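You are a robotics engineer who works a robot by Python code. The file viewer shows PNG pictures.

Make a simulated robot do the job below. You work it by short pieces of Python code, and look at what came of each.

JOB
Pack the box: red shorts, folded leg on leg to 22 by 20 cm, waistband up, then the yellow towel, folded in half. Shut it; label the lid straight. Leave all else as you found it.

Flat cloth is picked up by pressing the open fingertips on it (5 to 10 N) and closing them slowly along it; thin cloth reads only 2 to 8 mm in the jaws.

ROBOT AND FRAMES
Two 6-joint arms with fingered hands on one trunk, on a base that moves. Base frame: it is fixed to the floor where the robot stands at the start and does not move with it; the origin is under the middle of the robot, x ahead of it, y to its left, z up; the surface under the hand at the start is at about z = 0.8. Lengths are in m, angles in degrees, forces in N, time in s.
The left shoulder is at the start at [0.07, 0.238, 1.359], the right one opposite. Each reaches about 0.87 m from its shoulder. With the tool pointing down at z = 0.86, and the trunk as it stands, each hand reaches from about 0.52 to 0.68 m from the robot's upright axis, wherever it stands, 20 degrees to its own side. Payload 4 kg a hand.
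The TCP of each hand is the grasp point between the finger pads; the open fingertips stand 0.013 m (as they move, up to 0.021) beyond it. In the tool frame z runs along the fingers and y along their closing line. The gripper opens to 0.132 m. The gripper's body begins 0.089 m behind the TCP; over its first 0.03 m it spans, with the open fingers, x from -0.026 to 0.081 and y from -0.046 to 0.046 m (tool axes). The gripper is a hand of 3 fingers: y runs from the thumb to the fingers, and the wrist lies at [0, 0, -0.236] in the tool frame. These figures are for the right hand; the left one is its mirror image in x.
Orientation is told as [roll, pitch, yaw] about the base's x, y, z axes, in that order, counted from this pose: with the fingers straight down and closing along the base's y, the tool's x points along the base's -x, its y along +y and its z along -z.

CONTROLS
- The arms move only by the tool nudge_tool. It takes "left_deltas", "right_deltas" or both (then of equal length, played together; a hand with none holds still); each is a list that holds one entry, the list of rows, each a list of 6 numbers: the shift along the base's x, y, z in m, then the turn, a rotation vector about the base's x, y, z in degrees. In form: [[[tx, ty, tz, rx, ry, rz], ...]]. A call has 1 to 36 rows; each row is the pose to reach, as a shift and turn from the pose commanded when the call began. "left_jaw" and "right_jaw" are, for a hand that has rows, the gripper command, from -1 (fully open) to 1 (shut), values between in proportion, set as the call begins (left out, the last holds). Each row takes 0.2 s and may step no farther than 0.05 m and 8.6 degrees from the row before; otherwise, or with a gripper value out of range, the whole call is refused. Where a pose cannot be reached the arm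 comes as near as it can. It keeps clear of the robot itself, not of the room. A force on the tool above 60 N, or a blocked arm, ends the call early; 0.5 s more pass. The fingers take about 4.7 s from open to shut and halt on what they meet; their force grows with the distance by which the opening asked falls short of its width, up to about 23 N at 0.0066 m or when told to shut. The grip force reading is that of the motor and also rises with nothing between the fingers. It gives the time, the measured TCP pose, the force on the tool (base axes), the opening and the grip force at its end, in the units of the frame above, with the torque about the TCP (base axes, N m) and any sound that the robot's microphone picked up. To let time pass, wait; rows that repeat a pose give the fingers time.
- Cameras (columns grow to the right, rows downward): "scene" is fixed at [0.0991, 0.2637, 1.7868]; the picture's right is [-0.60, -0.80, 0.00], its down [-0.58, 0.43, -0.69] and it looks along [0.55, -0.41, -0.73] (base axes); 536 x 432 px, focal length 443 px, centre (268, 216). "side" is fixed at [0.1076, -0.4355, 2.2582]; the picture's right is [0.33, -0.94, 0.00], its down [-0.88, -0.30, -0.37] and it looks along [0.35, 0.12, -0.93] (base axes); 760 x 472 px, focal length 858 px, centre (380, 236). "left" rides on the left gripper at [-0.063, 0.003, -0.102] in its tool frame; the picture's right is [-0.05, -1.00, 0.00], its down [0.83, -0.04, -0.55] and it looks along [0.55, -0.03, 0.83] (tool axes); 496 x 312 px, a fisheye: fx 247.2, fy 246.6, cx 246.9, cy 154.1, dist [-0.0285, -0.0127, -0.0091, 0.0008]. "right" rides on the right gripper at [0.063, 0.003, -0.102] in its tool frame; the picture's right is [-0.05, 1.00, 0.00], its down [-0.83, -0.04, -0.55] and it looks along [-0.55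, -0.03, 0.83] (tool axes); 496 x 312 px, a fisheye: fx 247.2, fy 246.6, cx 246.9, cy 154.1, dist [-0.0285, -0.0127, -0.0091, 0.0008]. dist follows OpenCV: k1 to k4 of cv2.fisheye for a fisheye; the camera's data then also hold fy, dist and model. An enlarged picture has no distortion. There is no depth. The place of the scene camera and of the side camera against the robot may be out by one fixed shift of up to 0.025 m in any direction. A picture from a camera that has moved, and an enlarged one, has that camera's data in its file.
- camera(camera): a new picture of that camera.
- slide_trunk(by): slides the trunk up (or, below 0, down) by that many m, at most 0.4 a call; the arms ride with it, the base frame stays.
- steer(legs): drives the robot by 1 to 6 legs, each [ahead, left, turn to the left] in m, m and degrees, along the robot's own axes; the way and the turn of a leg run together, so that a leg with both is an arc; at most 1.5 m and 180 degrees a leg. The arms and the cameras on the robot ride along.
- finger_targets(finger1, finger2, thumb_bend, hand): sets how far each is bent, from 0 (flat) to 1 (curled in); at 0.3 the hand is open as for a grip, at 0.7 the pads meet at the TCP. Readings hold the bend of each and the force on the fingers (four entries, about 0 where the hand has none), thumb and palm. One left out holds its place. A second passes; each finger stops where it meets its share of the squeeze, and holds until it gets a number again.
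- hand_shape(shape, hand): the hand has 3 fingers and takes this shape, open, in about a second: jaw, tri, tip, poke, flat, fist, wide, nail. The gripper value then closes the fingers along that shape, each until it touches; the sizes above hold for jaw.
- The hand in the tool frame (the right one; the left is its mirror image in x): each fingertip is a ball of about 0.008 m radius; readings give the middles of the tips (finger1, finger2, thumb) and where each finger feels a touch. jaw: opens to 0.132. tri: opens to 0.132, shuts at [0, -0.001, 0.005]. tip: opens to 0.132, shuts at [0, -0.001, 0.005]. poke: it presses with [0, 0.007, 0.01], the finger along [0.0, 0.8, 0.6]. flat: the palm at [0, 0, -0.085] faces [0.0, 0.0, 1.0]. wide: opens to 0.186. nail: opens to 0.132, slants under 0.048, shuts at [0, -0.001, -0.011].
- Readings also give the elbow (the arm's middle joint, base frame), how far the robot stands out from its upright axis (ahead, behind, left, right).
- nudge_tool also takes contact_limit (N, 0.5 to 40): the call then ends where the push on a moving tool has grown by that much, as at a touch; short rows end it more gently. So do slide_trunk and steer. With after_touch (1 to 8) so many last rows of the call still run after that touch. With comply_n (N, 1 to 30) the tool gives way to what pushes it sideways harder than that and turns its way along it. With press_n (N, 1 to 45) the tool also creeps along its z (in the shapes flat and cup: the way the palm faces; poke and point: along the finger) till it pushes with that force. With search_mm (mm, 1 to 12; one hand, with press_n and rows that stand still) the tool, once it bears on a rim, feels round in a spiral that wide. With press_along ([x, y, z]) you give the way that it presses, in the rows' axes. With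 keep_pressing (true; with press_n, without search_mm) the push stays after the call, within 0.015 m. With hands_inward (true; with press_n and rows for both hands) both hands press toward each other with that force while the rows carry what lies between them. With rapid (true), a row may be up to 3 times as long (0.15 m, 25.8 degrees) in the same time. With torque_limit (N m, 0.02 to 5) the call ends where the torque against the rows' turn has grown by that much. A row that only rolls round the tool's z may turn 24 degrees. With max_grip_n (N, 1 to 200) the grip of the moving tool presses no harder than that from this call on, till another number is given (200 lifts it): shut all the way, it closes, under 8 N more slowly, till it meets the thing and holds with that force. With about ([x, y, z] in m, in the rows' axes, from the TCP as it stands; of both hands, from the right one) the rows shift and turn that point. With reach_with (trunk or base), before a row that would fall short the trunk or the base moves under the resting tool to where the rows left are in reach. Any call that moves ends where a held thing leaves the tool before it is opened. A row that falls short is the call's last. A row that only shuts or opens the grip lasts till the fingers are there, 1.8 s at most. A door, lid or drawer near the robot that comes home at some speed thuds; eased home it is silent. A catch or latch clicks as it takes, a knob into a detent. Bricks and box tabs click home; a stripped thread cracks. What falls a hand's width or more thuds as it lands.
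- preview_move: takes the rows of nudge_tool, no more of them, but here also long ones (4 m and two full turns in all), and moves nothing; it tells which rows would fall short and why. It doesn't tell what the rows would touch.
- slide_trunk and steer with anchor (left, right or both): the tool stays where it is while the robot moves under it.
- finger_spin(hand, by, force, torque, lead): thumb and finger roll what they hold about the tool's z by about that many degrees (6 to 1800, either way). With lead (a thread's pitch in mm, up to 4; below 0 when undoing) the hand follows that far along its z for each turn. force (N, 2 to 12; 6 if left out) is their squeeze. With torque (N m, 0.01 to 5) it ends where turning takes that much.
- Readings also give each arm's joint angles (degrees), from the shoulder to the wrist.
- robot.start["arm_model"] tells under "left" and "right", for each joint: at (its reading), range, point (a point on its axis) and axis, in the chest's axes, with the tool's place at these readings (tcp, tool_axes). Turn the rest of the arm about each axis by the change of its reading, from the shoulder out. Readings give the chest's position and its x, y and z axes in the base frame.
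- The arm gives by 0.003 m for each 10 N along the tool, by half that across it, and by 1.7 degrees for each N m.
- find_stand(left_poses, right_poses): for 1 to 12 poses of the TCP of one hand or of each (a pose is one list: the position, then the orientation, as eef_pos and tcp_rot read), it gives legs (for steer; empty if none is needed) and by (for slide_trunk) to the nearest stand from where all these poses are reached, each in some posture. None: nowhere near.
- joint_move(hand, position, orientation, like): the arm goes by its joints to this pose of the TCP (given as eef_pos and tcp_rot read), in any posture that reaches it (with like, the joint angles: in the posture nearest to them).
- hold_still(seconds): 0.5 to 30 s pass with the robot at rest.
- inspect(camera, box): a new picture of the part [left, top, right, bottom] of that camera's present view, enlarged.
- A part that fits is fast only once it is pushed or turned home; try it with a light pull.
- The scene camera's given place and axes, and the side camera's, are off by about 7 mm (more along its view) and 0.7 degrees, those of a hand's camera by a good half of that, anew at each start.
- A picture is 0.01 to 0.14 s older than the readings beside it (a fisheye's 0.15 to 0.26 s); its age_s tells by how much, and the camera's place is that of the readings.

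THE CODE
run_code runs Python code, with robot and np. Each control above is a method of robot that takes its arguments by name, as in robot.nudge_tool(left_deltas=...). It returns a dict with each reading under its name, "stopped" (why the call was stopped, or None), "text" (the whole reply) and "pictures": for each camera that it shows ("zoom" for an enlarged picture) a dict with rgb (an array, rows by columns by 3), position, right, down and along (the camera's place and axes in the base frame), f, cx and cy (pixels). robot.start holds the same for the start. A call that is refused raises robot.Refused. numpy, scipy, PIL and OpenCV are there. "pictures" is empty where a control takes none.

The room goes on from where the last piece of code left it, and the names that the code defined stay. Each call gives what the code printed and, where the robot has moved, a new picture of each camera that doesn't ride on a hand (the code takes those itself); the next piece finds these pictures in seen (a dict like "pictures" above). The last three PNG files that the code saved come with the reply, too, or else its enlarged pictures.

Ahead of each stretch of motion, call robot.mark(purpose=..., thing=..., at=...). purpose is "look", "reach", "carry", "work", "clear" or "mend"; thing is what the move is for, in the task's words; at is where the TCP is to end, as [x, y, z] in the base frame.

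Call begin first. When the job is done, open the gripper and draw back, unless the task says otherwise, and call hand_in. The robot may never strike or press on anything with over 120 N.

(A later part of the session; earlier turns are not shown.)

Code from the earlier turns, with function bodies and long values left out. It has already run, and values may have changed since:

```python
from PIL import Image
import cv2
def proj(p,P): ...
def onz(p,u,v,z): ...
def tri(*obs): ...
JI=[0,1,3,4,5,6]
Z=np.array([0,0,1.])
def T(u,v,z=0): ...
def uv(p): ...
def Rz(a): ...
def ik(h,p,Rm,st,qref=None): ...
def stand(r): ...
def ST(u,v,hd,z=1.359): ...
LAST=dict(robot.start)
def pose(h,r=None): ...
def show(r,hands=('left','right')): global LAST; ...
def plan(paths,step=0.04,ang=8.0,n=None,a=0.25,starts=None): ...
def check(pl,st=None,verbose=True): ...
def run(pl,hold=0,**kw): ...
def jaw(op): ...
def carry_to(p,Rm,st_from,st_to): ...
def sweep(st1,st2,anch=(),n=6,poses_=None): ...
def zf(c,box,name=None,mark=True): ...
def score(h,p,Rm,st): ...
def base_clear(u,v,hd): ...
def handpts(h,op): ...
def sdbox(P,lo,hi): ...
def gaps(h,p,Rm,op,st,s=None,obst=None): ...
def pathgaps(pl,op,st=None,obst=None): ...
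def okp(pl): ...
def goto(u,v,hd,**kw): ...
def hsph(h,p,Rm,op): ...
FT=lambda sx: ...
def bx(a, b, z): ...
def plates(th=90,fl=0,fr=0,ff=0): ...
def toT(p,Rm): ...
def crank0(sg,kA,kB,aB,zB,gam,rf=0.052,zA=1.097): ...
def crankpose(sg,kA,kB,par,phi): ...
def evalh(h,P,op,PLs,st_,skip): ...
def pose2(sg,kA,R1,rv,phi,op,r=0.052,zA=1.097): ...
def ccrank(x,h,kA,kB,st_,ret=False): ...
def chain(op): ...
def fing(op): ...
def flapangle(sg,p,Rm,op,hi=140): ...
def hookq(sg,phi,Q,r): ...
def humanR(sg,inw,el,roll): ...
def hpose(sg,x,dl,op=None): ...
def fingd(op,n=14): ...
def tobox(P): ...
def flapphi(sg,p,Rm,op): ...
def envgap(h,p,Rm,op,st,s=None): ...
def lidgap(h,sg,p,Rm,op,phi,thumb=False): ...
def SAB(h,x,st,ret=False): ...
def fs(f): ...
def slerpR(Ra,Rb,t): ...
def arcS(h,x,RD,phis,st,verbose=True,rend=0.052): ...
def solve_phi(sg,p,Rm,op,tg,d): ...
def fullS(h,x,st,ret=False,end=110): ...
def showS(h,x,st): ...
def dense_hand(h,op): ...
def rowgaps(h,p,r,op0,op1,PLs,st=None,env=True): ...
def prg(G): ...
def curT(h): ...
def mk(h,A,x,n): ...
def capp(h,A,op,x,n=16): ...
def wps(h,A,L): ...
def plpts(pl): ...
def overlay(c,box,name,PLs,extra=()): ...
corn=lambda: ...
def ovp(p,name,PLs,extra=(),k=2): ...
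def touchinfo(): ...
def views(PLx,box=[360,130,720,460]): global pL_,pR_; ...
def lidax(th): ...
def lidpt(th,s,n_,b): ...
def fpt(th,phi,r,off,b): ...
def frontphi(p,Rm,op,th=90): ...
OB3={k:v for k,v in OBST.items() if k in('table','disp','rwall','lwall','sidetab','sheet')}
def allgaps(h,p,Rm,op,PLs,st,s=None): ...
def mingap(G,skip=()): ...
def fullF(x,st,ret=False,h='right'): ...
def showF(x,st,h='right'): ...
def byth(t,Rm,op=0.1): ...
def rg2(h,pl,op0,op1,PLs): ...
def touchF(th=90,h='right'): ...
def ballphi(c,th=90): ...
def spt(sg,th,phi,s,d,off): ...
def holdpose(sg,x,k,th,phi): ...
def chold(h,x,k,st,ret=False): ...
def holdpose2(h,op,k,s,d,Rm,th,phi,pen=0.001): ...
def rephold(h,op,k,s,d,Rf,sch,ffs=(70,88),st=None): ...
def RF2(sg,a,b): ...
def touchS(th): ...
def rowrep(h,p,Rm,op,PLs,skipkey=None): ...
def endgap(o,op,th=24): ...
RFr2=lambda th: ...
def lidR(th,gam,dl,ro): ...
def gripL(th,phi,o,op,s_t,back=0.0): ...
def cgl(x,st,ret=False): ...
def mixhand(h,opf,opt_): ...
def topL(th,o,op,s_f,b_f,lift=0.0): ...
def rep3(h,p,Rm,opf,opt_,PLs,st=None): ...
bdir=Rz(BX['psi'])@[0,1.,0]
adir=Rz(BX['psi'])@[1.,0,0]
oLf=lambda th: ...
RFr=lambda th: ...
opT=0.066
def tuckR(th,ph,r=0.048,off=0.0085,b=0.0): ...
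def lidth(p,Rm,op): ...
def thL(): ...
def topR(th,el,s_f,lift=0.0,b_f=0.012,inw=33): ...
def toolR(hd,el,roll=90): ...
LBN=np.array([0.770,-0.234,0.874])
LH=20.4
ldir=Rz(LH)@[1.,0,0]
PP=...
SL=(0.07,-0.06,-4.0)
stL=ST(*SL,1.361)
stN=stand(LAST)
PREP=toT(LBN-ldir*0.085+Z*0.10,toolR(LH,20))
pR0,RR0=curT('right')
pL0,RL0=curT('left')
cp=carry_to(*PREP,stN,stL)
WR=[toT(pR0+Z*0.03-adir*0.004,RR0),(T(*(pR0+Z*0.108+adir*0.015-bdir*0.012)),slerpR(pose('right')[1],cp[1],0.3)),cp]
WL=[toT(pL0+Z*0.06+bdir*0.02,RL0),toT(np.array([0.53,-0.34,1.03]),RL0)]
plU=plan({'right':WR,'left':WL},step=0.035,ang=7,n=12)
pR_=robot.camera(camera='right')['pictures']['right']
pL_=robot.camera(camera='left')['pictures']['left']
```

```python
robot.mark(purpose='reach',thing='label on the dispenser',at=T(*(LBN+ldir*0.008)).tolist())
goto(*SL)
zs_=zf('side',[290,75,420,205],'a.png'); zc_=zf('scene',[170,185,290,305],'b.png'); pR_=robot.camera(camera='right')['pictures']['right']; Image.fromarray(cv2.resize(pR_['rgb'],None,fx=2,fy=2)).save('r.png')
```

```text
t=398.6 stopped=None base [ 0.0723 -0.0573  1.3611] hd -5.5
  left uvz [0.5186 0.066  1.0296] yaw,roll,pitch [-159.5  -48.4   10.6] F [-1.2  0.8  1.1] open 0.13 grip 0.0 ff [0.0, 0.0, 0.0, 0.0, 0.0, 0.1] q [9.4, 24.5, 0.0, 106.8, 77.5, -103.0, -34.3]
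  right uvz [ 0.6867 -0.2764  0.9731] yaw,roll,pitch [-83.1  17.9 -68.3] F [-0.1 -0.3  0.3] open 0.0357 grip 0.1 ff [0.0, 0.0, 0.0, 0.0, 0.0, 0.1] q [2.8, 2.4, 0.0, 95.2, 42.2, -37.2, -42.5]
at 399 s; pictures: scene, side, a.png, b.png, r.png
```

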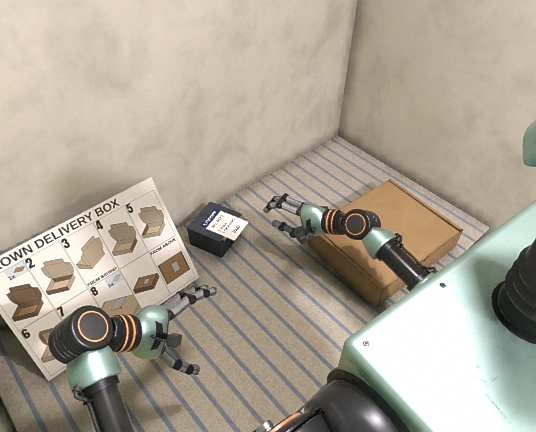

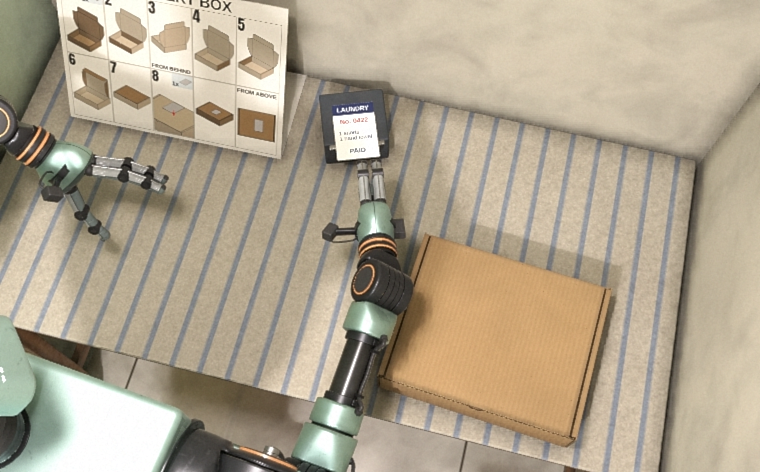

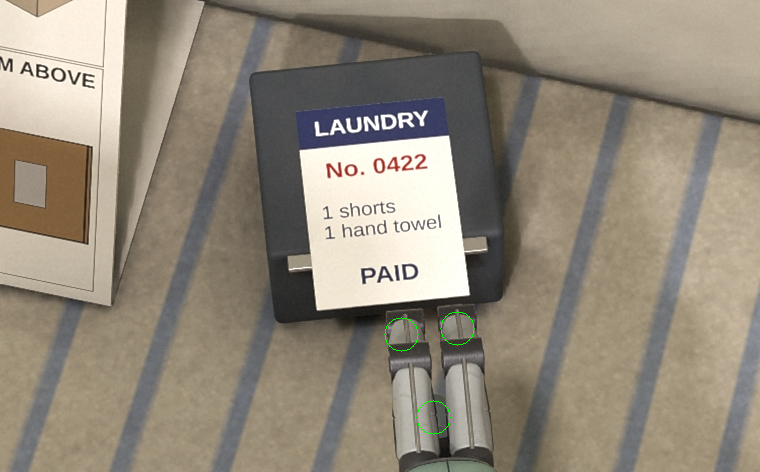

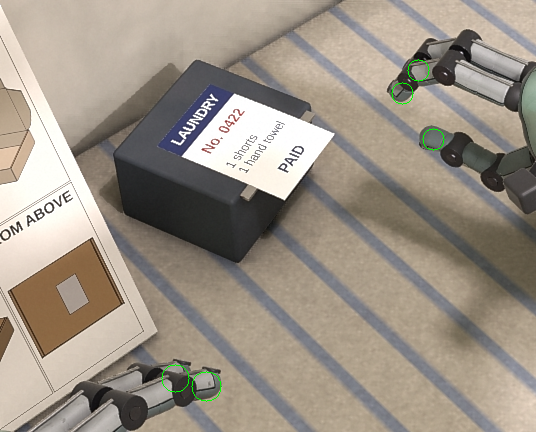

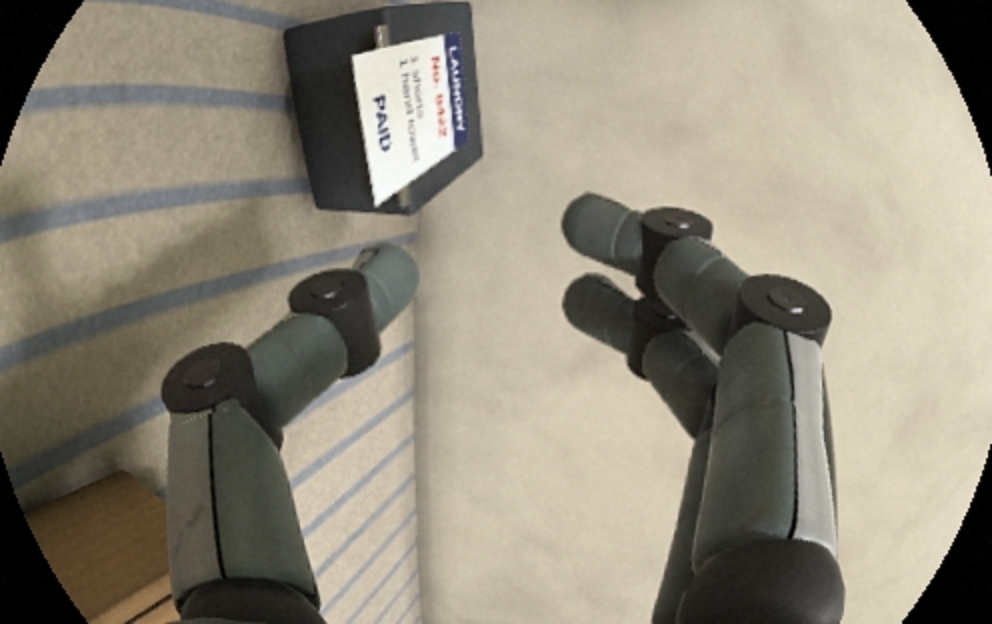

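```python
zr_=robot.inspect(camera='right',box=[135,0,255,115])['pictures']['zoom']; Image.fromarray(zr_['rgb']).save('r.png'); print(zr_['rgb'].shape)
for nm_,a_,b_ in(('TL',(297,112),(157,139)),('TR',(445,97),(213,82)),('BL',(315,311),(282,201)),('BR',(469,296),(334,133)),('barL',(290,272),(248,201)),('barR',(487,251),(319,116))):
    q=tri((zs_,*a_),(zc_,*b_)); q0=q[0] if isinstance(q,tuple) else q; print(nm_,uv(q0).round(4),q[1:] if isinstance(q,tuple) else '',proj(zr_,q0).round(0))
```

```text
(496, 496, 3)
TL [ 0.8622 -0.1592  0.8815] ([0.0018582291398628352, 0.0018582291398629713],) [412. 149.]
TR [ 0.8889 -0.2304  0.8778] ([0.0003063908722456712, 0.00030639087224550767],) [421. 358.]
BL [ 0.7576 -0.1968  0.8727] ([0.0005886248592002971, 0.0005886248592005672],) [211. 180.]
BR [ 0.7836 -0.2693  0.8747] ([0.0007131530751950544, 0.0007131530751952201],) [275. 461.]
barL [ 0.7765 -0.1786  0.8706] ([0.00021284862297219983, 0.00021284862297208821],) [247. 127.]
barR [ 0.8084 -0.2725  0.874 ] ([0.0014479481888425554, 0.001447948188842729],) [314. 467.]
at 399 s; pictures: r.png
```

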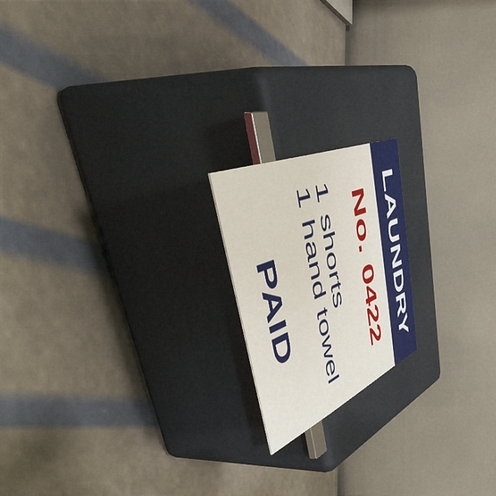

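```python
C4={}
for nm_,a_,b_,c_ in(('TL',(297,112),(157,139),(397,139)),('TR',(445,97),(213,82),(416,350)),('BL',(315,311),(282,201),(208,173)),('BR',(469,296),(334,133),(272,455)),('barL',(290,272),(248,201),(252,112))):
    q,e_=tri((zs_,*a_),(zc_,*b_),(zr_,*c_)); C4[nm_]=uv(q); print(nm_,uv(q).round(4),np.round(e_,4), uv(tri((zs_,*a_),(zr_,*c_))[0]).round(4))
d1=(C4['TL']+C4['TR']-C4['BL']-C4['BR'])/2; d2=(C4['TL']-C4['TR']+C4['BL']-C4['BR'])/2
print('len %.4f hd %.2f  wid %.4f hd %.2f'%(np.linalg.norm(d1),np.degrees(np.arctan2(d1[1],d1[0])),np.linalg.norm(d2),np.degrees(np.arctan2(d2[1],d2[0]))-90))
mid=(C4['BL']+C4['BR'])/2; print(mid,(C4['barL']-mid)@ldir)
```

```text
TL [ 0.8633 -0.1583  0.8776] [0.0011 0.0037 0.0035] [ 0.8636 -0.1571  0.8748]
TR [ 0.8894 -0.2294  0.8763] [0.001  0.0016 0.0023] [ 0.8917 -0.2284  0.8738]
BL [ 0.7572 -0.1962  0.8729] [0.0008 0.0009 0.001 ] [ 0.757  -0.1961  0.8725]
BR [ 0.7837 -0.2687  0.8742] [0.0009 0.0011 0.0013] [ 0.784  -0.2684  0.873 ]
barL [ 0.7745 -0.1775  0.8736] [0.0018 0.0003 0.0016] [ 0.7736 -0.1779  0.8746]
len 0.1128 hd 20.04  wid 0.0765 hd 20.10
[ 0.7704 -0.2325  0.8736] 0.022987027302740812
at 399 s; pictures: none, as the robot has not moved
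```

```python
LBN=np.array([0.7704,-0.2325,0.873]); LH=20.1; ldir=Rz(LH)@[1.,0,0]; RP=toolR(LH,14)
pk=LBN+ldir*0.0102-RP@np.array([0,0,0.005])
plP=plan({'right':[toT(pk-ldir*0.055+Z*0.03,slerpR(curT('right')[1],RP,0.7)),toT(pk-ldir*0.026+Z*0.002,RP),toT(pk,RP)]},step=0.02,ang=5,n=10); ok=check(plP)
OBX={**OB3}; OBX.pop('disp'); rg=[(sdbox(tobox(hsph('right',p,r.as_matrix(),0.02)[0]),(-0.265,-0.165,0.8),(0.002,0.165,0.879))-handpts('right',0.02)[:,3]).min() for p,r in zip(*plP['right'][:2])]; print(np.round(rg,3)); pathgaps(plP,0.024,obst=OBX)
print([ik('right',p,r.as_matrix(),stand(LAST),np.array(LAST['right_joint angles'])[JI])['q'].round(0) for p,r in zip(*plP['right'][:2])][-4:])
if ok and okp(plP) and min(rg)>0.012:
    run(plP,right_jaw=jaw(0.022),max_grip_n=9)
    zr_=robot.inspect(camera='right',box=[160,20,340,200])['pictures']['zoom']; Image.fromarray(zr_['rgb']).save('r.png'); zs_=zf('side',[290,75,420,205],'a.png'); zc_=zf('scene',[190,185,290,285],'b.png')
```

```text
plan right rows 11 margin 13 maxdq 13 v range -0.35 -0.30 bad [] qend [  26.   -3.   41.  107.  -24. -117.] elbow [ 0.28 -0.3   1.09]
[0.091 0.09  0.085 0.068 0.052 0.038 0.024 0.016 0.018 0.021 0.022]
  gaps right {'table': 0.019}
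[array([  18.,   -2.,   53.,   96.,  -24., -105.]), array([  22.,   -3.,   47.,  101.,  -24., -112.]), array([  25.,   -3.,   42.,  105.,  -24., -116.]), array([  26.,   -3.,   41.,  107.,  -24., -117.])]
t=401.7 stopped=None base [ 0.0733 -0.0578  1.3611] hd -5.5
  right uvz [ 0.7754 -0.2315  0.873 ] yaw,roll,pitch [-85.1  19.4 -75. ] F [-0.  -0.3  0.4] open 0.0219 grip 0.1 ff [0.1, 0.0, 0.1, 0.1, 0.1, 0.1] q [25.0, -3.4, 0.0, 41.7, 105.9, -23.5, -116.5]
   right joints allow a turn about the tool's z of: [290.0, -50.0]
at 402 s; pictures: scene, side, r.png, a.png, b.png
```

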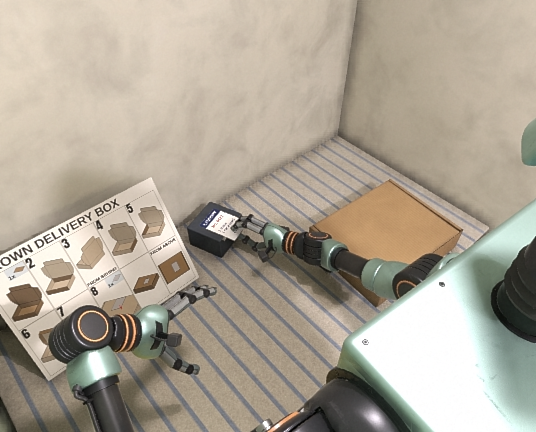

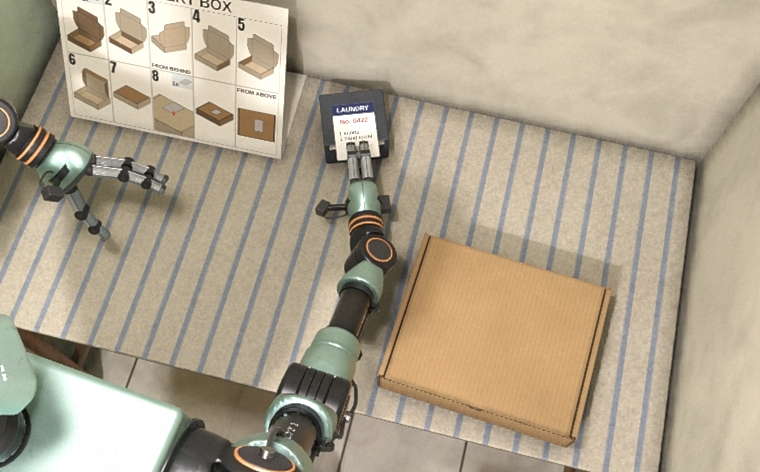

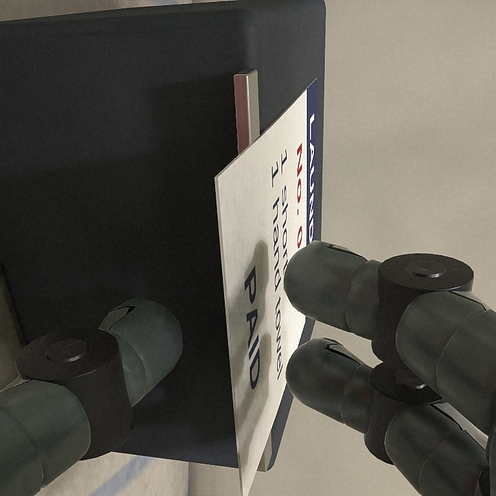

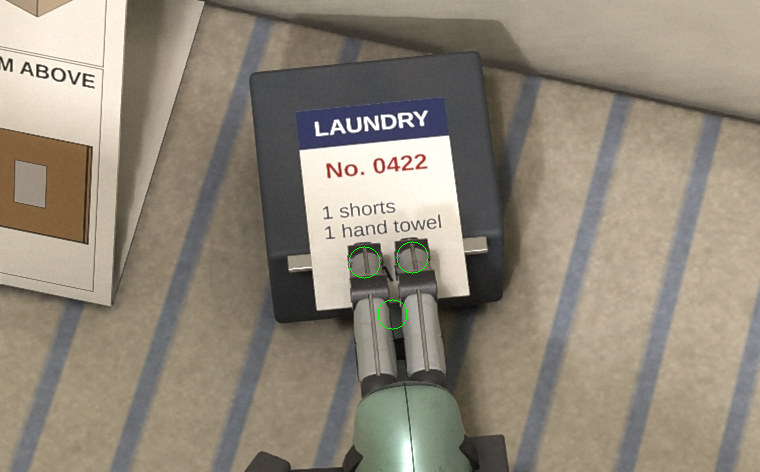

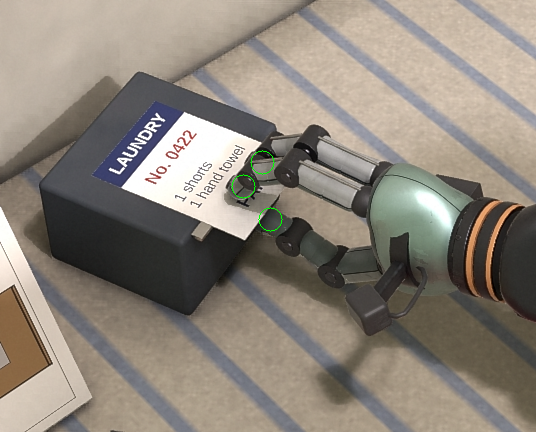

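```python
d=T(*(ldir*0.002))-T(0,0,0)
show(robot.nudge_tool(right_deltas=[[[*np.round(d,5).tolist(),0,0,0]]*6],right_jaw=1,max_grip_n=9),('right',)); print(LAST['right_fingertips'],LAST['right_touch'],LAST['right_torque'])
zr_=robot.inspect(camera='right',box=[160,20,340,200])['pictures']['zoom']; Image.fromarray(zr_['rgb']).save('r.png'); zc_=zf('scene',[190,185,290,285],'b.png')
```

```text
t=403.1 stopped=None base [ 0.0732 -0.0576  1.3611] hd -5.5
  right uvz [ 0.7781 -0.2316  0.8748] yaw,roll,pitch [-85.1  19.4 -75.1] F [1.6 0.3 2.7] open 0.0009 grip 9.3 ff [3.2, 4.2, 0.0, 0.0, 0.7, 0.1] q [25.6, -3.3, 0.0, 40.9, 106.6, -23.6, -117.2]
   right joints allow a turn about the tool's z of: [290.0, -50.0]
[[0.0117, 0.0087, 0.0049], [-0.0124, 0.0097, 0.0044], [0.0006, -0.0074, 0.0036]] [[0.0127, 0.003, 0.0073], [-0.012, 0.0034, 0.0075], [0.0005, 0.0005, 0.0008]] [0.0, 0.0, -0.06]
at 403 s; pictures: scene, side, r.png, b.png
```

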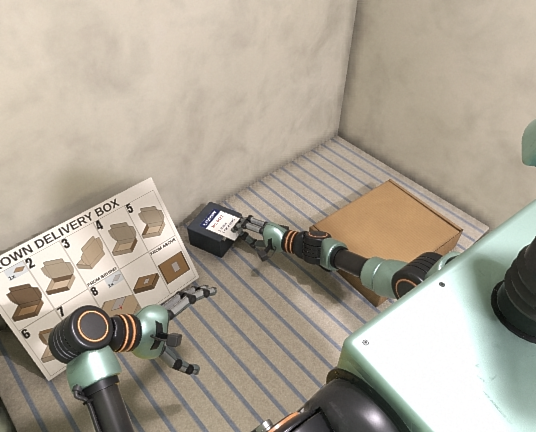

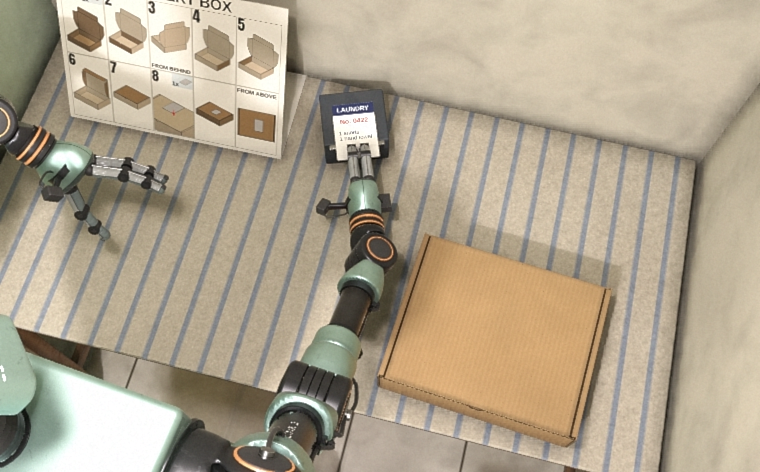

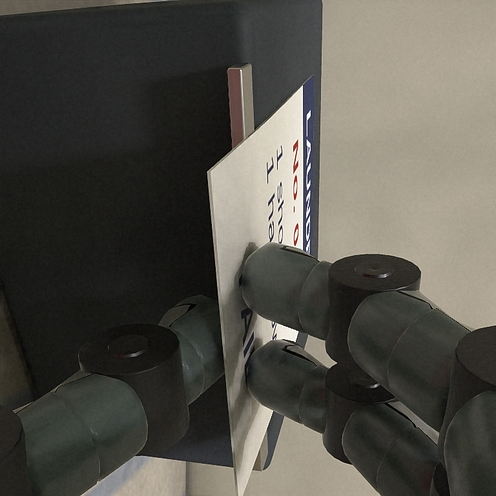

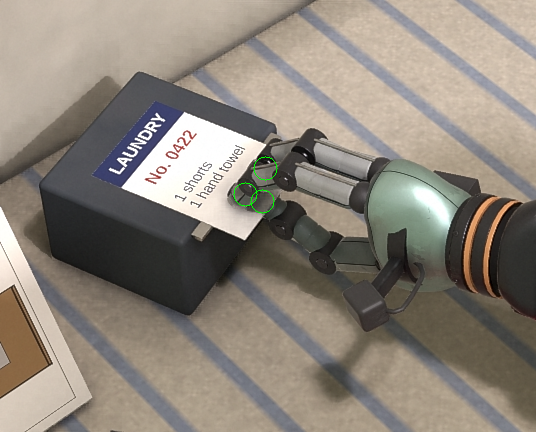

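```python
p0,R0_=curT('right')
W=[toT(p0-ldir*0.002+Z*0.003,RP),toT(p0-ldir*0.010+Z*0.012,RP),toT(p0-ldir*0.025+Z*0.035,RP),toT(p0-ldir*0.045+Z*0.07,RP)]
plP=plan({'right':W},step=0.012,ang=5,n=8); assert check(plP)
robot.mark(purpose='carry',thing='label, from the dispenser to the middle of the lid',at=T(*bx(-0.176,0,0.90)).tolist())
run(plP,contact_limit=14); print(LAST['right_fingertips'],LAST['right_touch'],LAST['right_torque'])
zr_=robot.inspect(camera='right',box=[130,10,370,250])['pictures']['zoom']; Image.fromarray(zr_['rgb']).save('r.png'); zc_=zf('scene',[185,160,305,280],'b.png'); zs_=zf('side',[290,75,420,205],'a.png')
```

```text
plan right rows 10 margin 12 maxdq 8 v range -0.33 -0.30 bad [] qend [ 11.  -2.  75.  64. -27. -70.] elbow [ 0.21 -0.3   1.05]
t=407.1 stopped=None base [ 0.0729 -0.0579  1.3611] hd -5.5
  right uvz [ 0.7345 -0.2473  0.944 ] yaw,roll,pitch [-85.   19.4 -74.9] F [ 0.1 -0.1  0.4] open 0.0002 grip 9.1 ff [3.2, 3.3, 0.0, 0.0, 6.9, 0.0] q [10.5, -1.9, 0.0, 76.1, 63.4, -26.9, -69.1]
   right joints allow a turn about the tool's z of: [240.0, -100.0]
[[0.0119, 0.0066, 0.0048], [-0.0127, 0.0071, 0.005], [-0.0003, -0.0061, 0.0039]] [[0.0117, 0.0009, 0.0031], [-0.011, 0.0011, 0.0036], [0.0002, 0.0002, 0.0046]] [-0.02, 0.09, -0.01]
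at 407 s; pictures: scene, side, r.png, b.png, a.png
```

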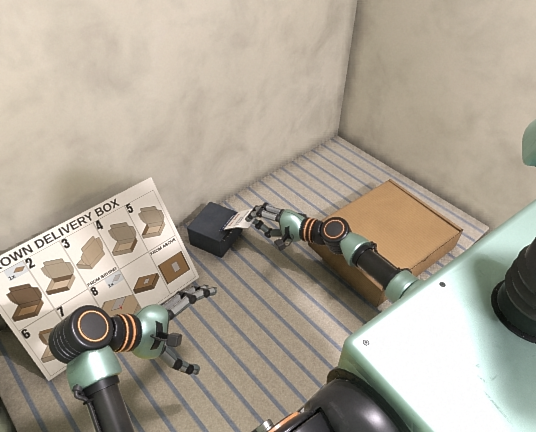

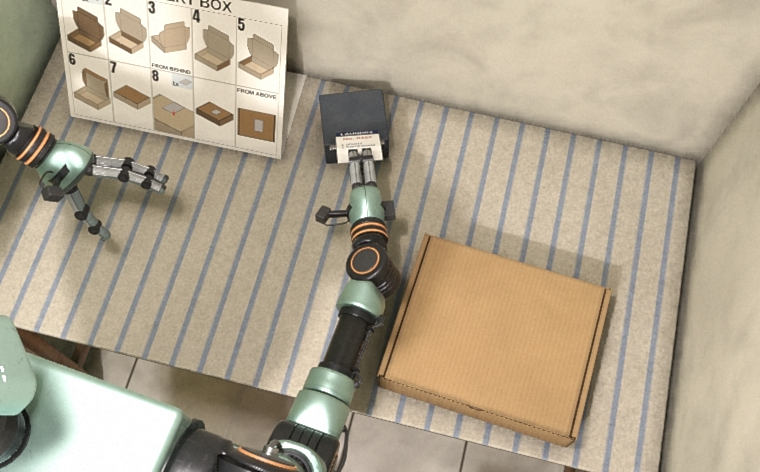

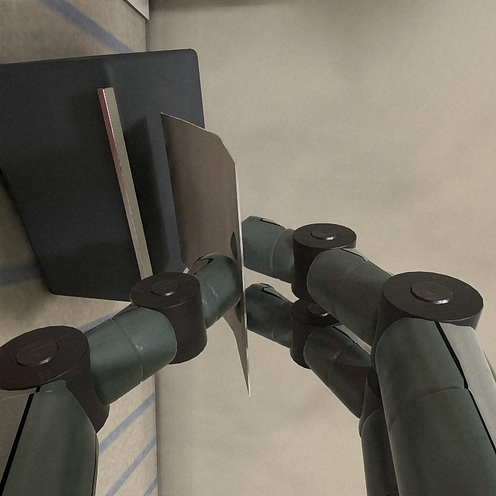

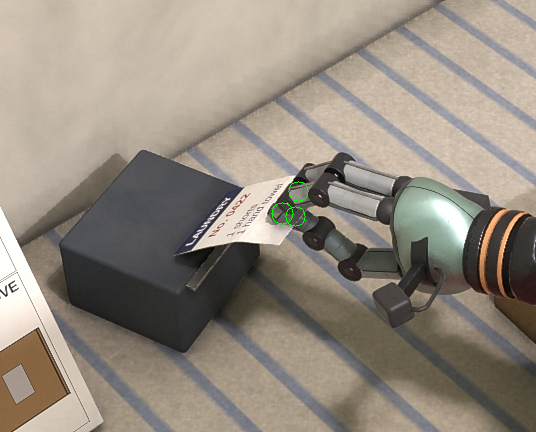

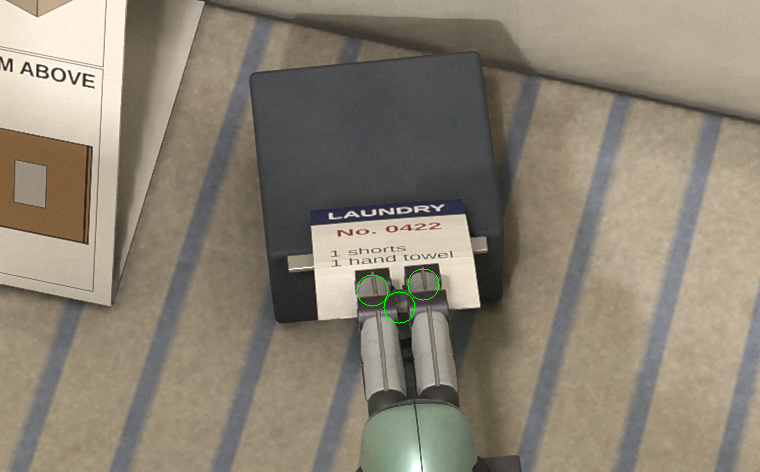

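```python
p0,R0_=curT('right')
for nm_,obs_ in(('TL',[(zs_,311,210),(zc_,175,254),(zr_,161,113)]),('TR',[(zs_,463,199),(zc_,238,188)]),('kL',[(zc_,240,240),(zr_,216,134)]),('BL',[(zs_,318,320),(zc_,279,245),(zr_,235,160)]),('BR',[(zs_,480,308),(zr_,250,396)])):
    q,e_=tri(*obs_); print(nm_,uv(q).round(4),np.round(e_,4),'tool',((uv(q)-p0)@R0_).round(4))
z_=robot.inspect(camera='right',box=[200,55,270,125])['pictures']['zoom']; Image.fromarray(z_['rgb']).save('r.png'); zf('scene',[215,200,265,240],'b.png',False);
```

```text
TL [ 0.8037 -0.1821  0.8866] [0.0009 0.0006 0.0013] tool [ 0.0375 -0.0343  0.0987]
TR [ 0.8219 -0.2568  0.8953] [0.0021 0.0021] tool [-0.0389 -0.0278  0.0884]
kL [ 0.7469 -0.2016  0.9328] [0.0022 0.0022] tool [ 0.0386 -0.0043  0.0292]
BL [ 0.7159 -0.2126  0.9469] [0.0005 0.0013 0.0017] tool [ 0.039   0.0014 -0.0062]
BR [ 0.7415 -0.2848  0.9466] [0.0004 0.0004] tool [-0.0377  0.0011 -0.0068]
at 407 s; pictures: r.png, b.png
```

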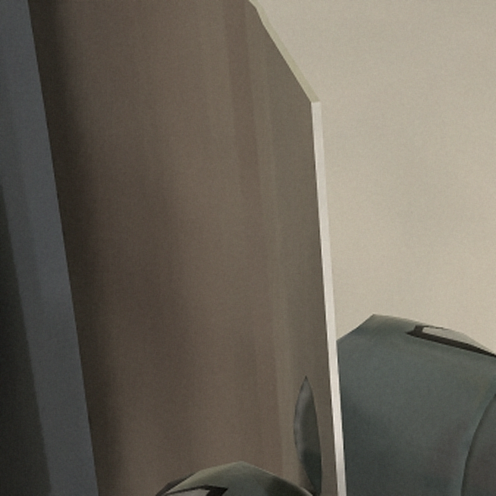

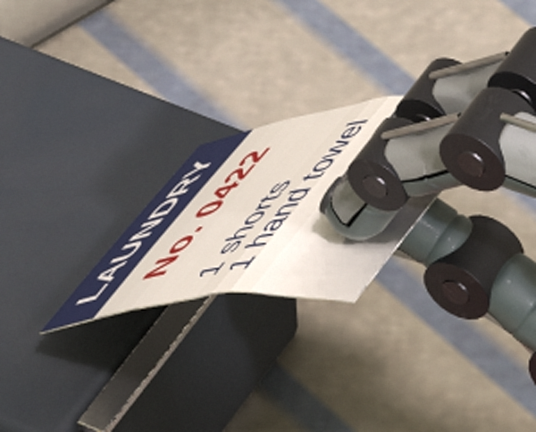

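```python
zb_=zf('side',[370,225,620,450],'a.png',False)
```

```text
at 407 s; pictures: a.png
```

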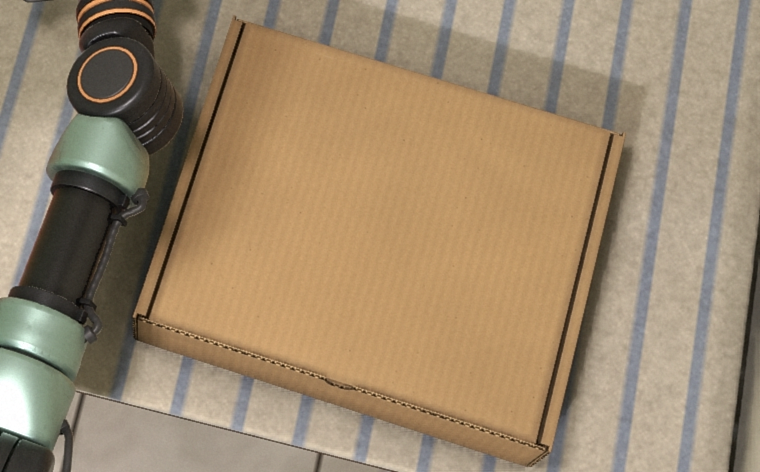

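```python
LC4=np.array([uv(onz(zb_,*q,0.877)) for q in((244,22),(611,134),(541,446),(149,319))]); print(LC4.round(4))
cL=LC4.mean(0); da=(LC4[0]+LC4[1]-LC4[2]-LC4[3])/2; db=(LC4[0]+LC4[3]-LC4[1]-LC4[2])/2
hL=(np.degrees(np.arctan2(da[1],da[0]))+np.degrees(np.arctan2(db[1],db[0]))-90)/2; print(cL,np.linalg.norm(da),np.linalg.norm(db),np.degrees(np.arctan2(da[1],da[0])),np.degrees(np.arctan2(db[1],db[0]))-90)
ad=Rz(hL)@[1.,0,0]; ZL=0.8775
def layp(al,be,dz=0.0,far=0.057+0.002):
    Rm=toolR(hL,al-2); a_,b_=np.radians(al),np.radians(be)
    pin=np.array([cL[0],cL[1],ZL])+ad*(far-0.079*np.cos(b_)-0.0245*np.cos(a_))+Z*(0.079*np.sin(b_)+0.0245*np.sin(a_)+dz)
    return pin-Rm@np.array([0,0,0.0045]),Rm
LAY=[layp(22,44,0.018),layp(22,44),layp(33,27),layp(44,12),layp(53,0)]
stN=stand(LAST)
for w in LAY:
    H=dense_hand('right',0.0); P=H[0]@w[1].T+w[0]; sI=ik('right',*toT(*w),stN); print(w[0].round(4),'lid gap %.4f'%(sdbox(tobox(P),(-0.265,-0.165,0.8),(0.002,0.165,0.878))-H[1]).min(),'sc %.0f'%score('right',*toT(*w),stN),sI['q'].round(0),uv(sI['el']).round(2))
p0,R0_=curT('right')
W=[toT(np.array([0.665,-0.31,0.985]),slerpR(R0_,LAY[0][1],0.25)),toT(np.array([0.54,-0.47,0.985]),slerpR(R0_,LAY[0][1],0.8)),toT(*LAY[0])]
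plP=plan({'right':W},step=0.035,ang=6,n=12); ok=check(plP); rg2('right',plP,0,0,{'lid':plates(0,90,90,90)['lid']})
q=np.array(LAST['right_joint angles'])[JI]
for p,r in zip(*plP['right'][:2]): q=ik('right',p,r.as_matrix(),stN,q)['q']; print(q.round(0))
```

```text
[[ 0.6533 -0.3926  0.877 ]
 [ 0.6299 -0.7018  0.877 ]
 [ 0.3699 -0.6866  0.877 ]
 [ 0.3923 -0.3762  0.877 ]]
[ 0.5114 -0.5393  0.877 ] 0.2609642301537947 0.31063116996627976 -3.469234275686266 -4.2290811501146806
[ 0.4867 -0.5377  0.9611] lid gap 0.0404 sc 11 [-42.  58. 110. -69. -19. 124.] [ 0.   -0.56  1.22]
[ 0.4867 -0.5377  0.9431] lid gap 0.0224 sc 6 [-38.  52. 106. -75. -14. 125.] [-0.   -0.54  1.19]
[ 0.4757 -0.5369  0.929 ] lid gap 0.0195 sc 8 [-41.  60. 111. -29. -16.  86.] [ 0.01 -0.57  1.22]
[ 0.4722 -0.5367  0.914 ] lid gap 0.0160 sc 15 [-37.  62. 112.  12. -23.  50.] [ 0.02 -0.58  1.22]
[ 0.4739 -0.5368  0.9006] lid gap 0.0056 sc 27 [-30.  59. 110.  33. -35.  28.] [ 0.03 -0.57  1.2 ]
 plan right rows 16 margin 13 maxdq 36 v range -0.56 -0.30 bad [] qend [-42.  58. 110. -69. -19. 124.] elbow [ 0.   -0.56  1.22]
disp:54 disp:64 disp:82 lw:92 lw:82 lw:69 lw:62 lid:61 lid:62 lid:62 lid:63 lid:60 lid:53 lid:46 lid:41 lid:40
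[ 10.  -2.  77.  62. -27. -67.]
[  8.  -1.  81.  59. -28. -63.]
[  5.   0.  87.  54. -28. -56.]
[  2.   3.  94.  49. -29. -48.]
[ -2.   6.  99.  46. -29. -41.]
[ -6.  10. 103.  44. -27. -35.]
[-10.  15. 106.  42. -25. -28.]
[-14.  21. 109.  38. -22. -19.]
[-18.  27. 111.  32. -19.  -6.]
[-22.  34. 112.  20. -15.  12.]
[-27.  41. 113.  -1. -13.  40.]
[-32.  49. 114. -30. -13.  76.]
[-37.  54. 112. -52. -15. 102.]
[-39.  57. 111. -63. -17. 115.]
[-41.  58. 110. -68. -18. 122.]
[-42.  58. 110. -69. -19. 124.]
at 407 s; pictures: none, as the robot has not moved
```

```python
def linefit(p,A,B,z,mode='dark',hw=6,n=40):
    "fit a line near the picture segment A-B; returns its heading and a point in table coordinates"
    from scipy.ndimage import map_coordinates
    g=p['rgb'].astype(float).mean(2); A,B=np.array(A,float),np.array(B,float); d=(B-A)/np.linalg.norm(B-A); nn=np.array([-d[1],d[0]]); o=np.linspace(-hw,hw,8*hw+1); P=[]
    for t in np.linspace(0.08,0.92,n):
        c=A+(B-A)*t; pr=np.mean([map_coordinates(g,((c+d*k)[None]+o[:,None]*nn)[:,::-1].T,order=1) for k in(-2,-1,0,1,2)],0)
        w=np.clip(np.median(pr)-pr,0,None)**3 if mode=='dark' else np.abs(np.gradient(pr))**4
        P.append(uv(onz(p,*(c+nn*(w@o)/w.sum()),z))[:2])
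    P=np.array(P); m=P.mean(0); u_,s_,vt=np.linalg.svd(P-m); d=vt[0]
    if d@(P[-1]-P[0])<0: d=-d
    return round(float(np.degrees(np.arctan2(d[1],d[0]))),2),m.round(4),round(float(s_[1]/np.sqrt(n)),5)
print(linefit(zb_,(149,319),(244,22),0.877),linefit(zb_,(541,446),(611,134),0.877),linefit(zb_,(611,134),(244,22),0.877,'edge'))
zc2_=zf('scene',[300,170,475,315],'b.png',False)
```

```text
(-4.02, array([ 0.5197, -0.383 ]), 4e-05) (-4.16, array([ 0.4966, -0.6926]), 3e-05) (85.84, array([ 0.643 , -0.5488]), 0.00042)
at 407 s; pictures: b.png
```

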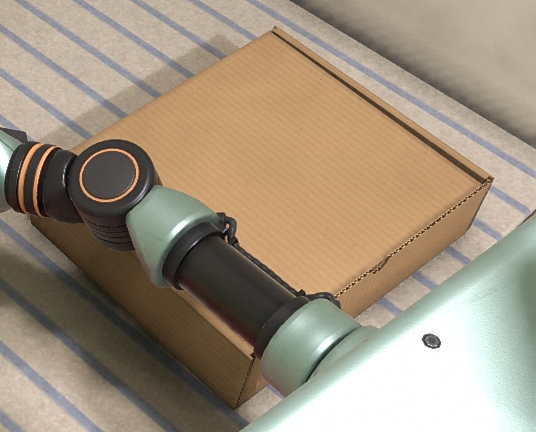

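```python
hL=-4.1; cL=np.array([0.513,-0.5385,0.877]); ad=Rz(hL)@[1.,0,0]
BX={'c':np.array([0.6428,-0.5478,0.877]),'psi':-4.1}; bdir=Rz(BX['psi'])@[0,1.,0]; adir=Rz(BX['psi'])@[1.,0,0]
LAY=[layp(32,50.5,0.014),layp(32,50.5),layp(38,33),layp(45,15),layp(53,0)]
W=[toT(np.array([0.665,-0.31,0.99]),slerpR(R0_,LAY[0][1],0.35)),toT(np.array([0.55,-0.47,0.995]),slerpR(R0_,LAY[0][1],0.85)),toT(*LAY[0])]
plP=plan({'right':W},step=0.035,ang=6,n=12); ok=check(plP)
q=np.array(LAST['right_joint angles'])[JI]; Q=[]
for p,r in zip(*plP['right'][:2]): q=ik('right',p,r.as_matrix(),stN,q)['q']; Q.append(q[4])
print(np.round(Q))
if ok and okp(plP):
    run(plP); print(LAST['right_fingertips'],LAST['right_touch'])
    zs_=zf('side',[420,260,580,400],'a.png',False); zc_=zf('scene',[345,180,445,260],'b.png',False); zr_=robot.inspect(camera='right',box=[130,10,370,250])['pictures']['zoom']; Image.fromarray(zr_['rgb']).save('r.png')
```

```text
plan right rows 16 margin 13 maxdq 20 v range -0.60 -0.30 bad [] qend [-42.  70. 115. -30. -22.  97.] elbow [ 0.04 -0.6   1.26]
[-27. -28. -30. -32. -34. -35. -35. -34. -33. -30. -28. -25. -22. -22. -22. -22.]
t=410.5 stopped=None base [ 0.072  -0.0593  1.3611] hd -5.5
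  right uvz [ 0.4976 -0.5371  0.9674] yaw,roll,pitch [-92.   -3.3 -60.3] F [-0.  -0.5  0.5] open 0.0002 grip 9.0 ff [3.3, 3.4, 0.1, 0.0, 6.8, 0.0] q [-41.9, 69.6, 0.0, 114.5, -31.3, -21.6, 97.6]
   right joints allow a turn about the tool's z of: [70.0, -270.0]
[[0.0119, 0.0066, 0.0048], [-0.0127, 0.0071, 0.005], [-0.0003, -0.0061, 0.0039]] [[0.0121, 0.001, 0.0038], [-0.0119, 0.0009, 0.0038], [0.0003, 0.0001, 0.004]]
at 411 s; pictures: scene, side, a.png, b.png, r.png
```

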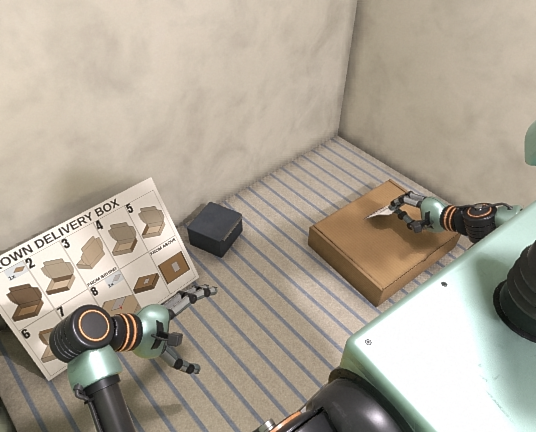

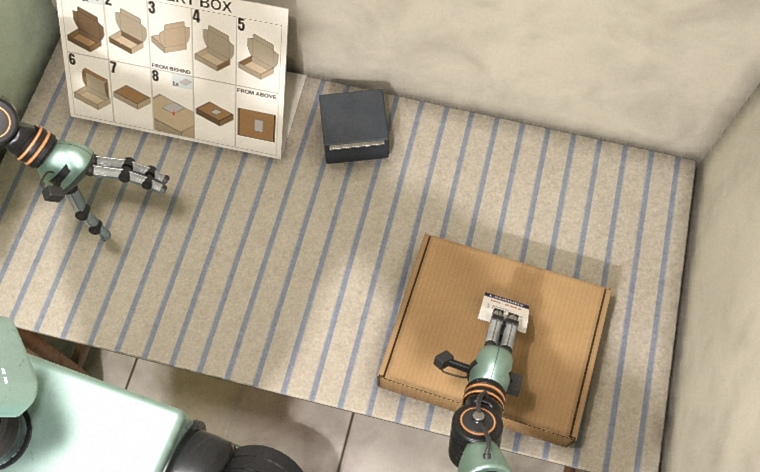

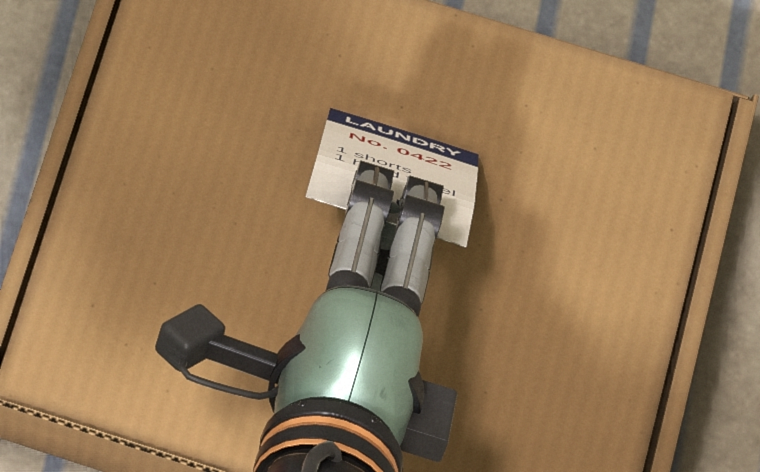

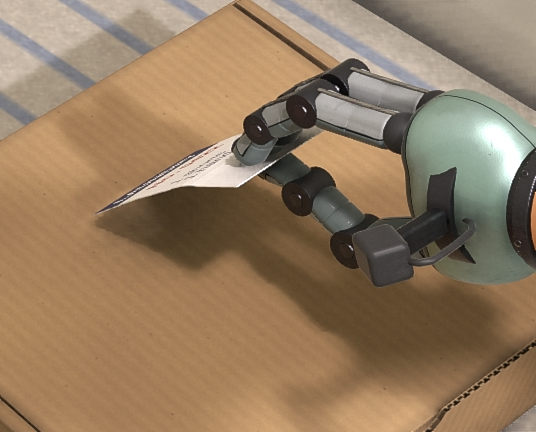

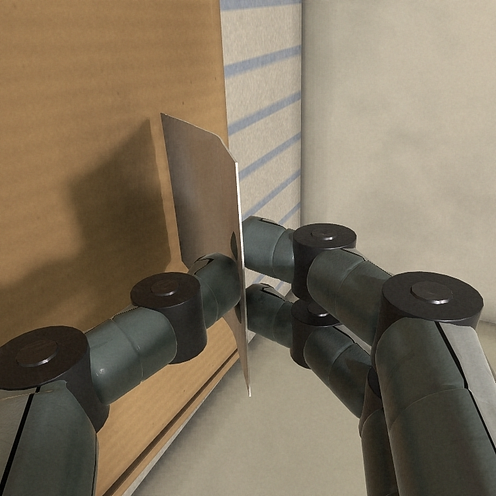

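```python
p0,R0_=curT('right')
q,e_=tri((zs_,331,108),(zc_,96,213),(zr_,161,113)); print('TL',uv(q).round(4),np.round(e_,4)); zt=uv(q)[2]
q,e_=tri((zs_,307,197),(zc_,236,188),(zr_,235,160)); print('BL',uv(q).round(4),np.round(e_,4)); zb=uv(q)[2]
print(linefit(zs_,(478,155),(331,108),zt,'edge',hw=4))
for a_,b_,z_ in(((478,155),(331,108),zt),((466,246),(307,197),zb)):
    A,B=uv(onz(zs_,*a_,z_)),uv(onz(zs_,*b_,z_)); print(np.degrees(np.arctan2(*(B-A)[1::-1]))-90,np.linalg.norm(B-A),((A+B)/2-cL)@np.c_[ad,bdir,Z])
print(np.degrees(np.arctan2(R0_[1,0],R0_[0,0]))-90,R0_[2,0])
```

```text
TL [ 0.5707 -0.505   0.8887] [0.0008 0.0015 0.0021]
BL [ 0.4964 -0.4987  0.9711] [0.0011 0.0011 0.002 ]
(84.27, array([ 0.5672, -0.5434]), 0.00064)
-4.825615474379205 0.07557635091639374 [ 0.0549 -0.001   0.0117]
-3.9529145579613925 0.0756051259172751 [-0.0196 -0.0004  0.0941]
-3.8000000000000114 0.0017453283658983576
at 411 s; pictures: none, as the robot has not moved
```

```python
LAY=[layp(32,53,0,0.058),layp(38,34,0,0.058),layp(45,15,0,0.058),layp(53,0,-0.001,0.058)]
plP=plan({'right':[toT(*w) for w in LAY]},step=0.01,ang=3.5,n=10); assert check(plP)
run(plP,contact_limit=5); print(LAST['right_fingertips'],LAST['right_touch'])
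zs_=zf('side',[420,260,580,400],'a.png',False); zc_=zf('scene',[345,180,445,260],'b.png',False); zr_=robot.inspect(camera='right',box=[130,10,370,250])['pictures']['zoom']; Image.fromarray(zr_['rgb']).save('r.png')
```

```text
plan right rows 13 margin 25 maxdq 10 v range -0.59 -0.52 bad [] qend [-29.  57. 110.  33. -36.  27.] elbow [ 0.03 -0.57  1.2 ]
t=414.5 stopped=stopped in row 13 (right hand): the force on the tool changed by as much as was asked; the commanded pose now lies on the row's line, as far along as the tool got base [ 0.0723 -0.0595  1.3611] hd -5.5
  right uvz [ 0.4742 -0.5372  0.9038] yaw,roll,pitch [-93.1  -2.8 -39.8] F [ 0.1 -0.5  0.4] open 0.0 grip 9.0 ff [3.5, 3.0, 0.1, 0.0, 6.7, 0.0] q [-31.2, 59.5, 0.0, 111.2, 30.4, -34.3, 31.3]
   right joints allow a turn about the tool's z of: [140.0, -200.0] | stopped in row 13 (right hand): the force on the tool changed by as much as was asked; the commanded pose now lies on the row's line, as far along as the tool got
[[0.0119, 0.0061, 0.0049], [-0.0125, 0.0057, 0.0055], [-0.0002, -0.007, 0.0028]] [[0.0116, 0.0006, 0.0039], [-0.0112, 0.0003, 0.0046], [0.0003, -0.0003, 0.004]]
at 414 s; pictures: scene, side, a.png, b.png, r.png
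```

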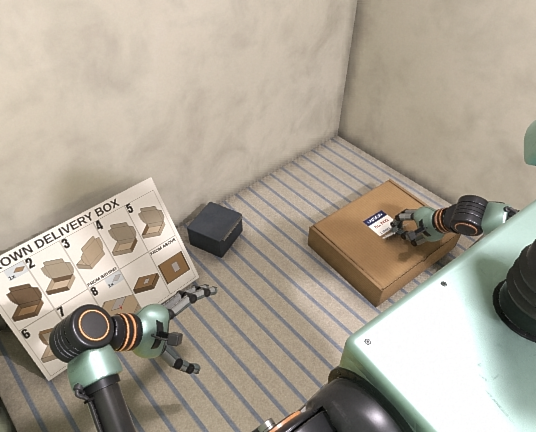

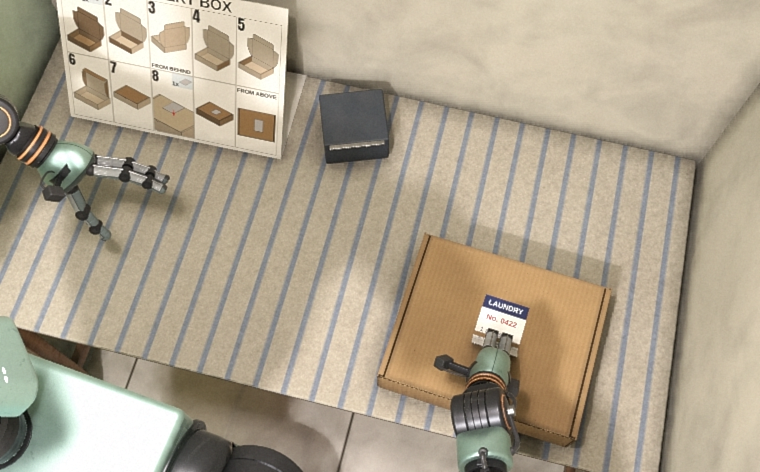

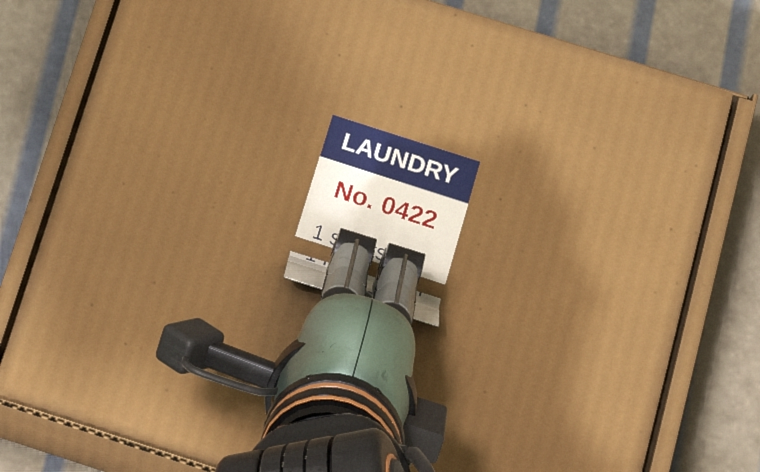

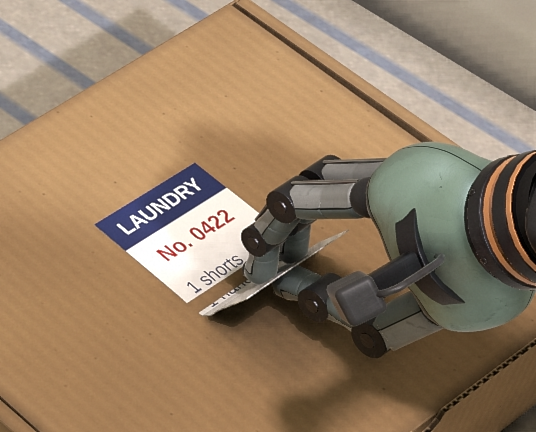

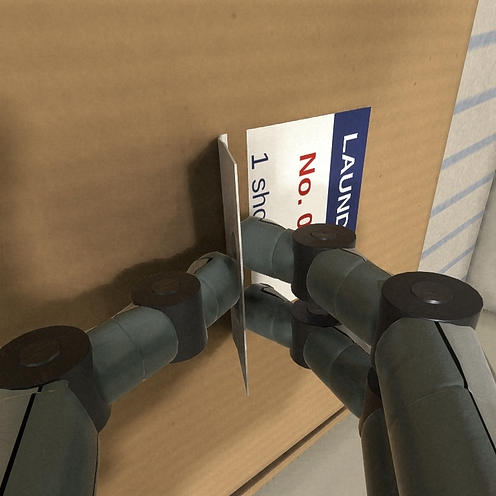

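```python
z1=robot.inspect(camera='right',box=[215,55,275,115])['pictures']['zoom']; Image.fromarray(z1['rgb']).save('r.png'); z2=zf('scene',[372,222,412,248],'b.png',False); z3=zf('side',[465,318,535,362],'a.png',False)
p0,R0_=curT('right')
for nm_,obs_ in(('TL',[(zs_,333,116),(zc_,95,226),(zr_,371,107)]),('cutL',[(zs_,296,237),(zc_,186,303),(zr_,247,129)]),('kL',[(zs_,290,251),(zc_,200,314),(zr_,225,134)]),('BL',[(zs_,285,277),(zr_,235,163)]),('TR',[(zs_,479,162),(zc_,195,163)])):
    q,e_=tri(*obs_); print(nm_,uv(q).round(4),np.round(e_,4),'lid',((uv(q)-cL)@np.c_[ad,bdir,Z]).round(4),'tool',((uv(q)-p0)@R0_).round(4))
```

```text
TL [ 0.5706 -0.507   0.8789] [0.001  0.0004 0.0013] lid [0.0552 0.0356 0.0019] tool [0.0373 0.0562 0.0792]
cutL [ 0.5056 -0.5017  0.8769] [0.0012 0.0012 0.0018] lid [-0.01    0.0362 -0.0001] tool [0.0378 0.0049 0.039 ]
kL [ 0.4967 -0.5007  0.8773] [0.0008 0.001  0.0017] lid [-0.0189  0.0365  0.0003] tool [ 0.0381 -0.0017  0.033 ]
BL [ 0.4765 -0.4997  0.9044] [0.001 0.001] lid [-0.0392  0.0361  0.0274] tool [ 0.0376  0.0001 -0.0009]
TR [ 0.5648 -0.5831  0.8791] [0.0003 0.0003] lid [ 0.0549 -0.0408  0.0021] tool [-0.0391  0.056   0.0792]
at 414 s; pictures: r.png, b.png, a.png
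```

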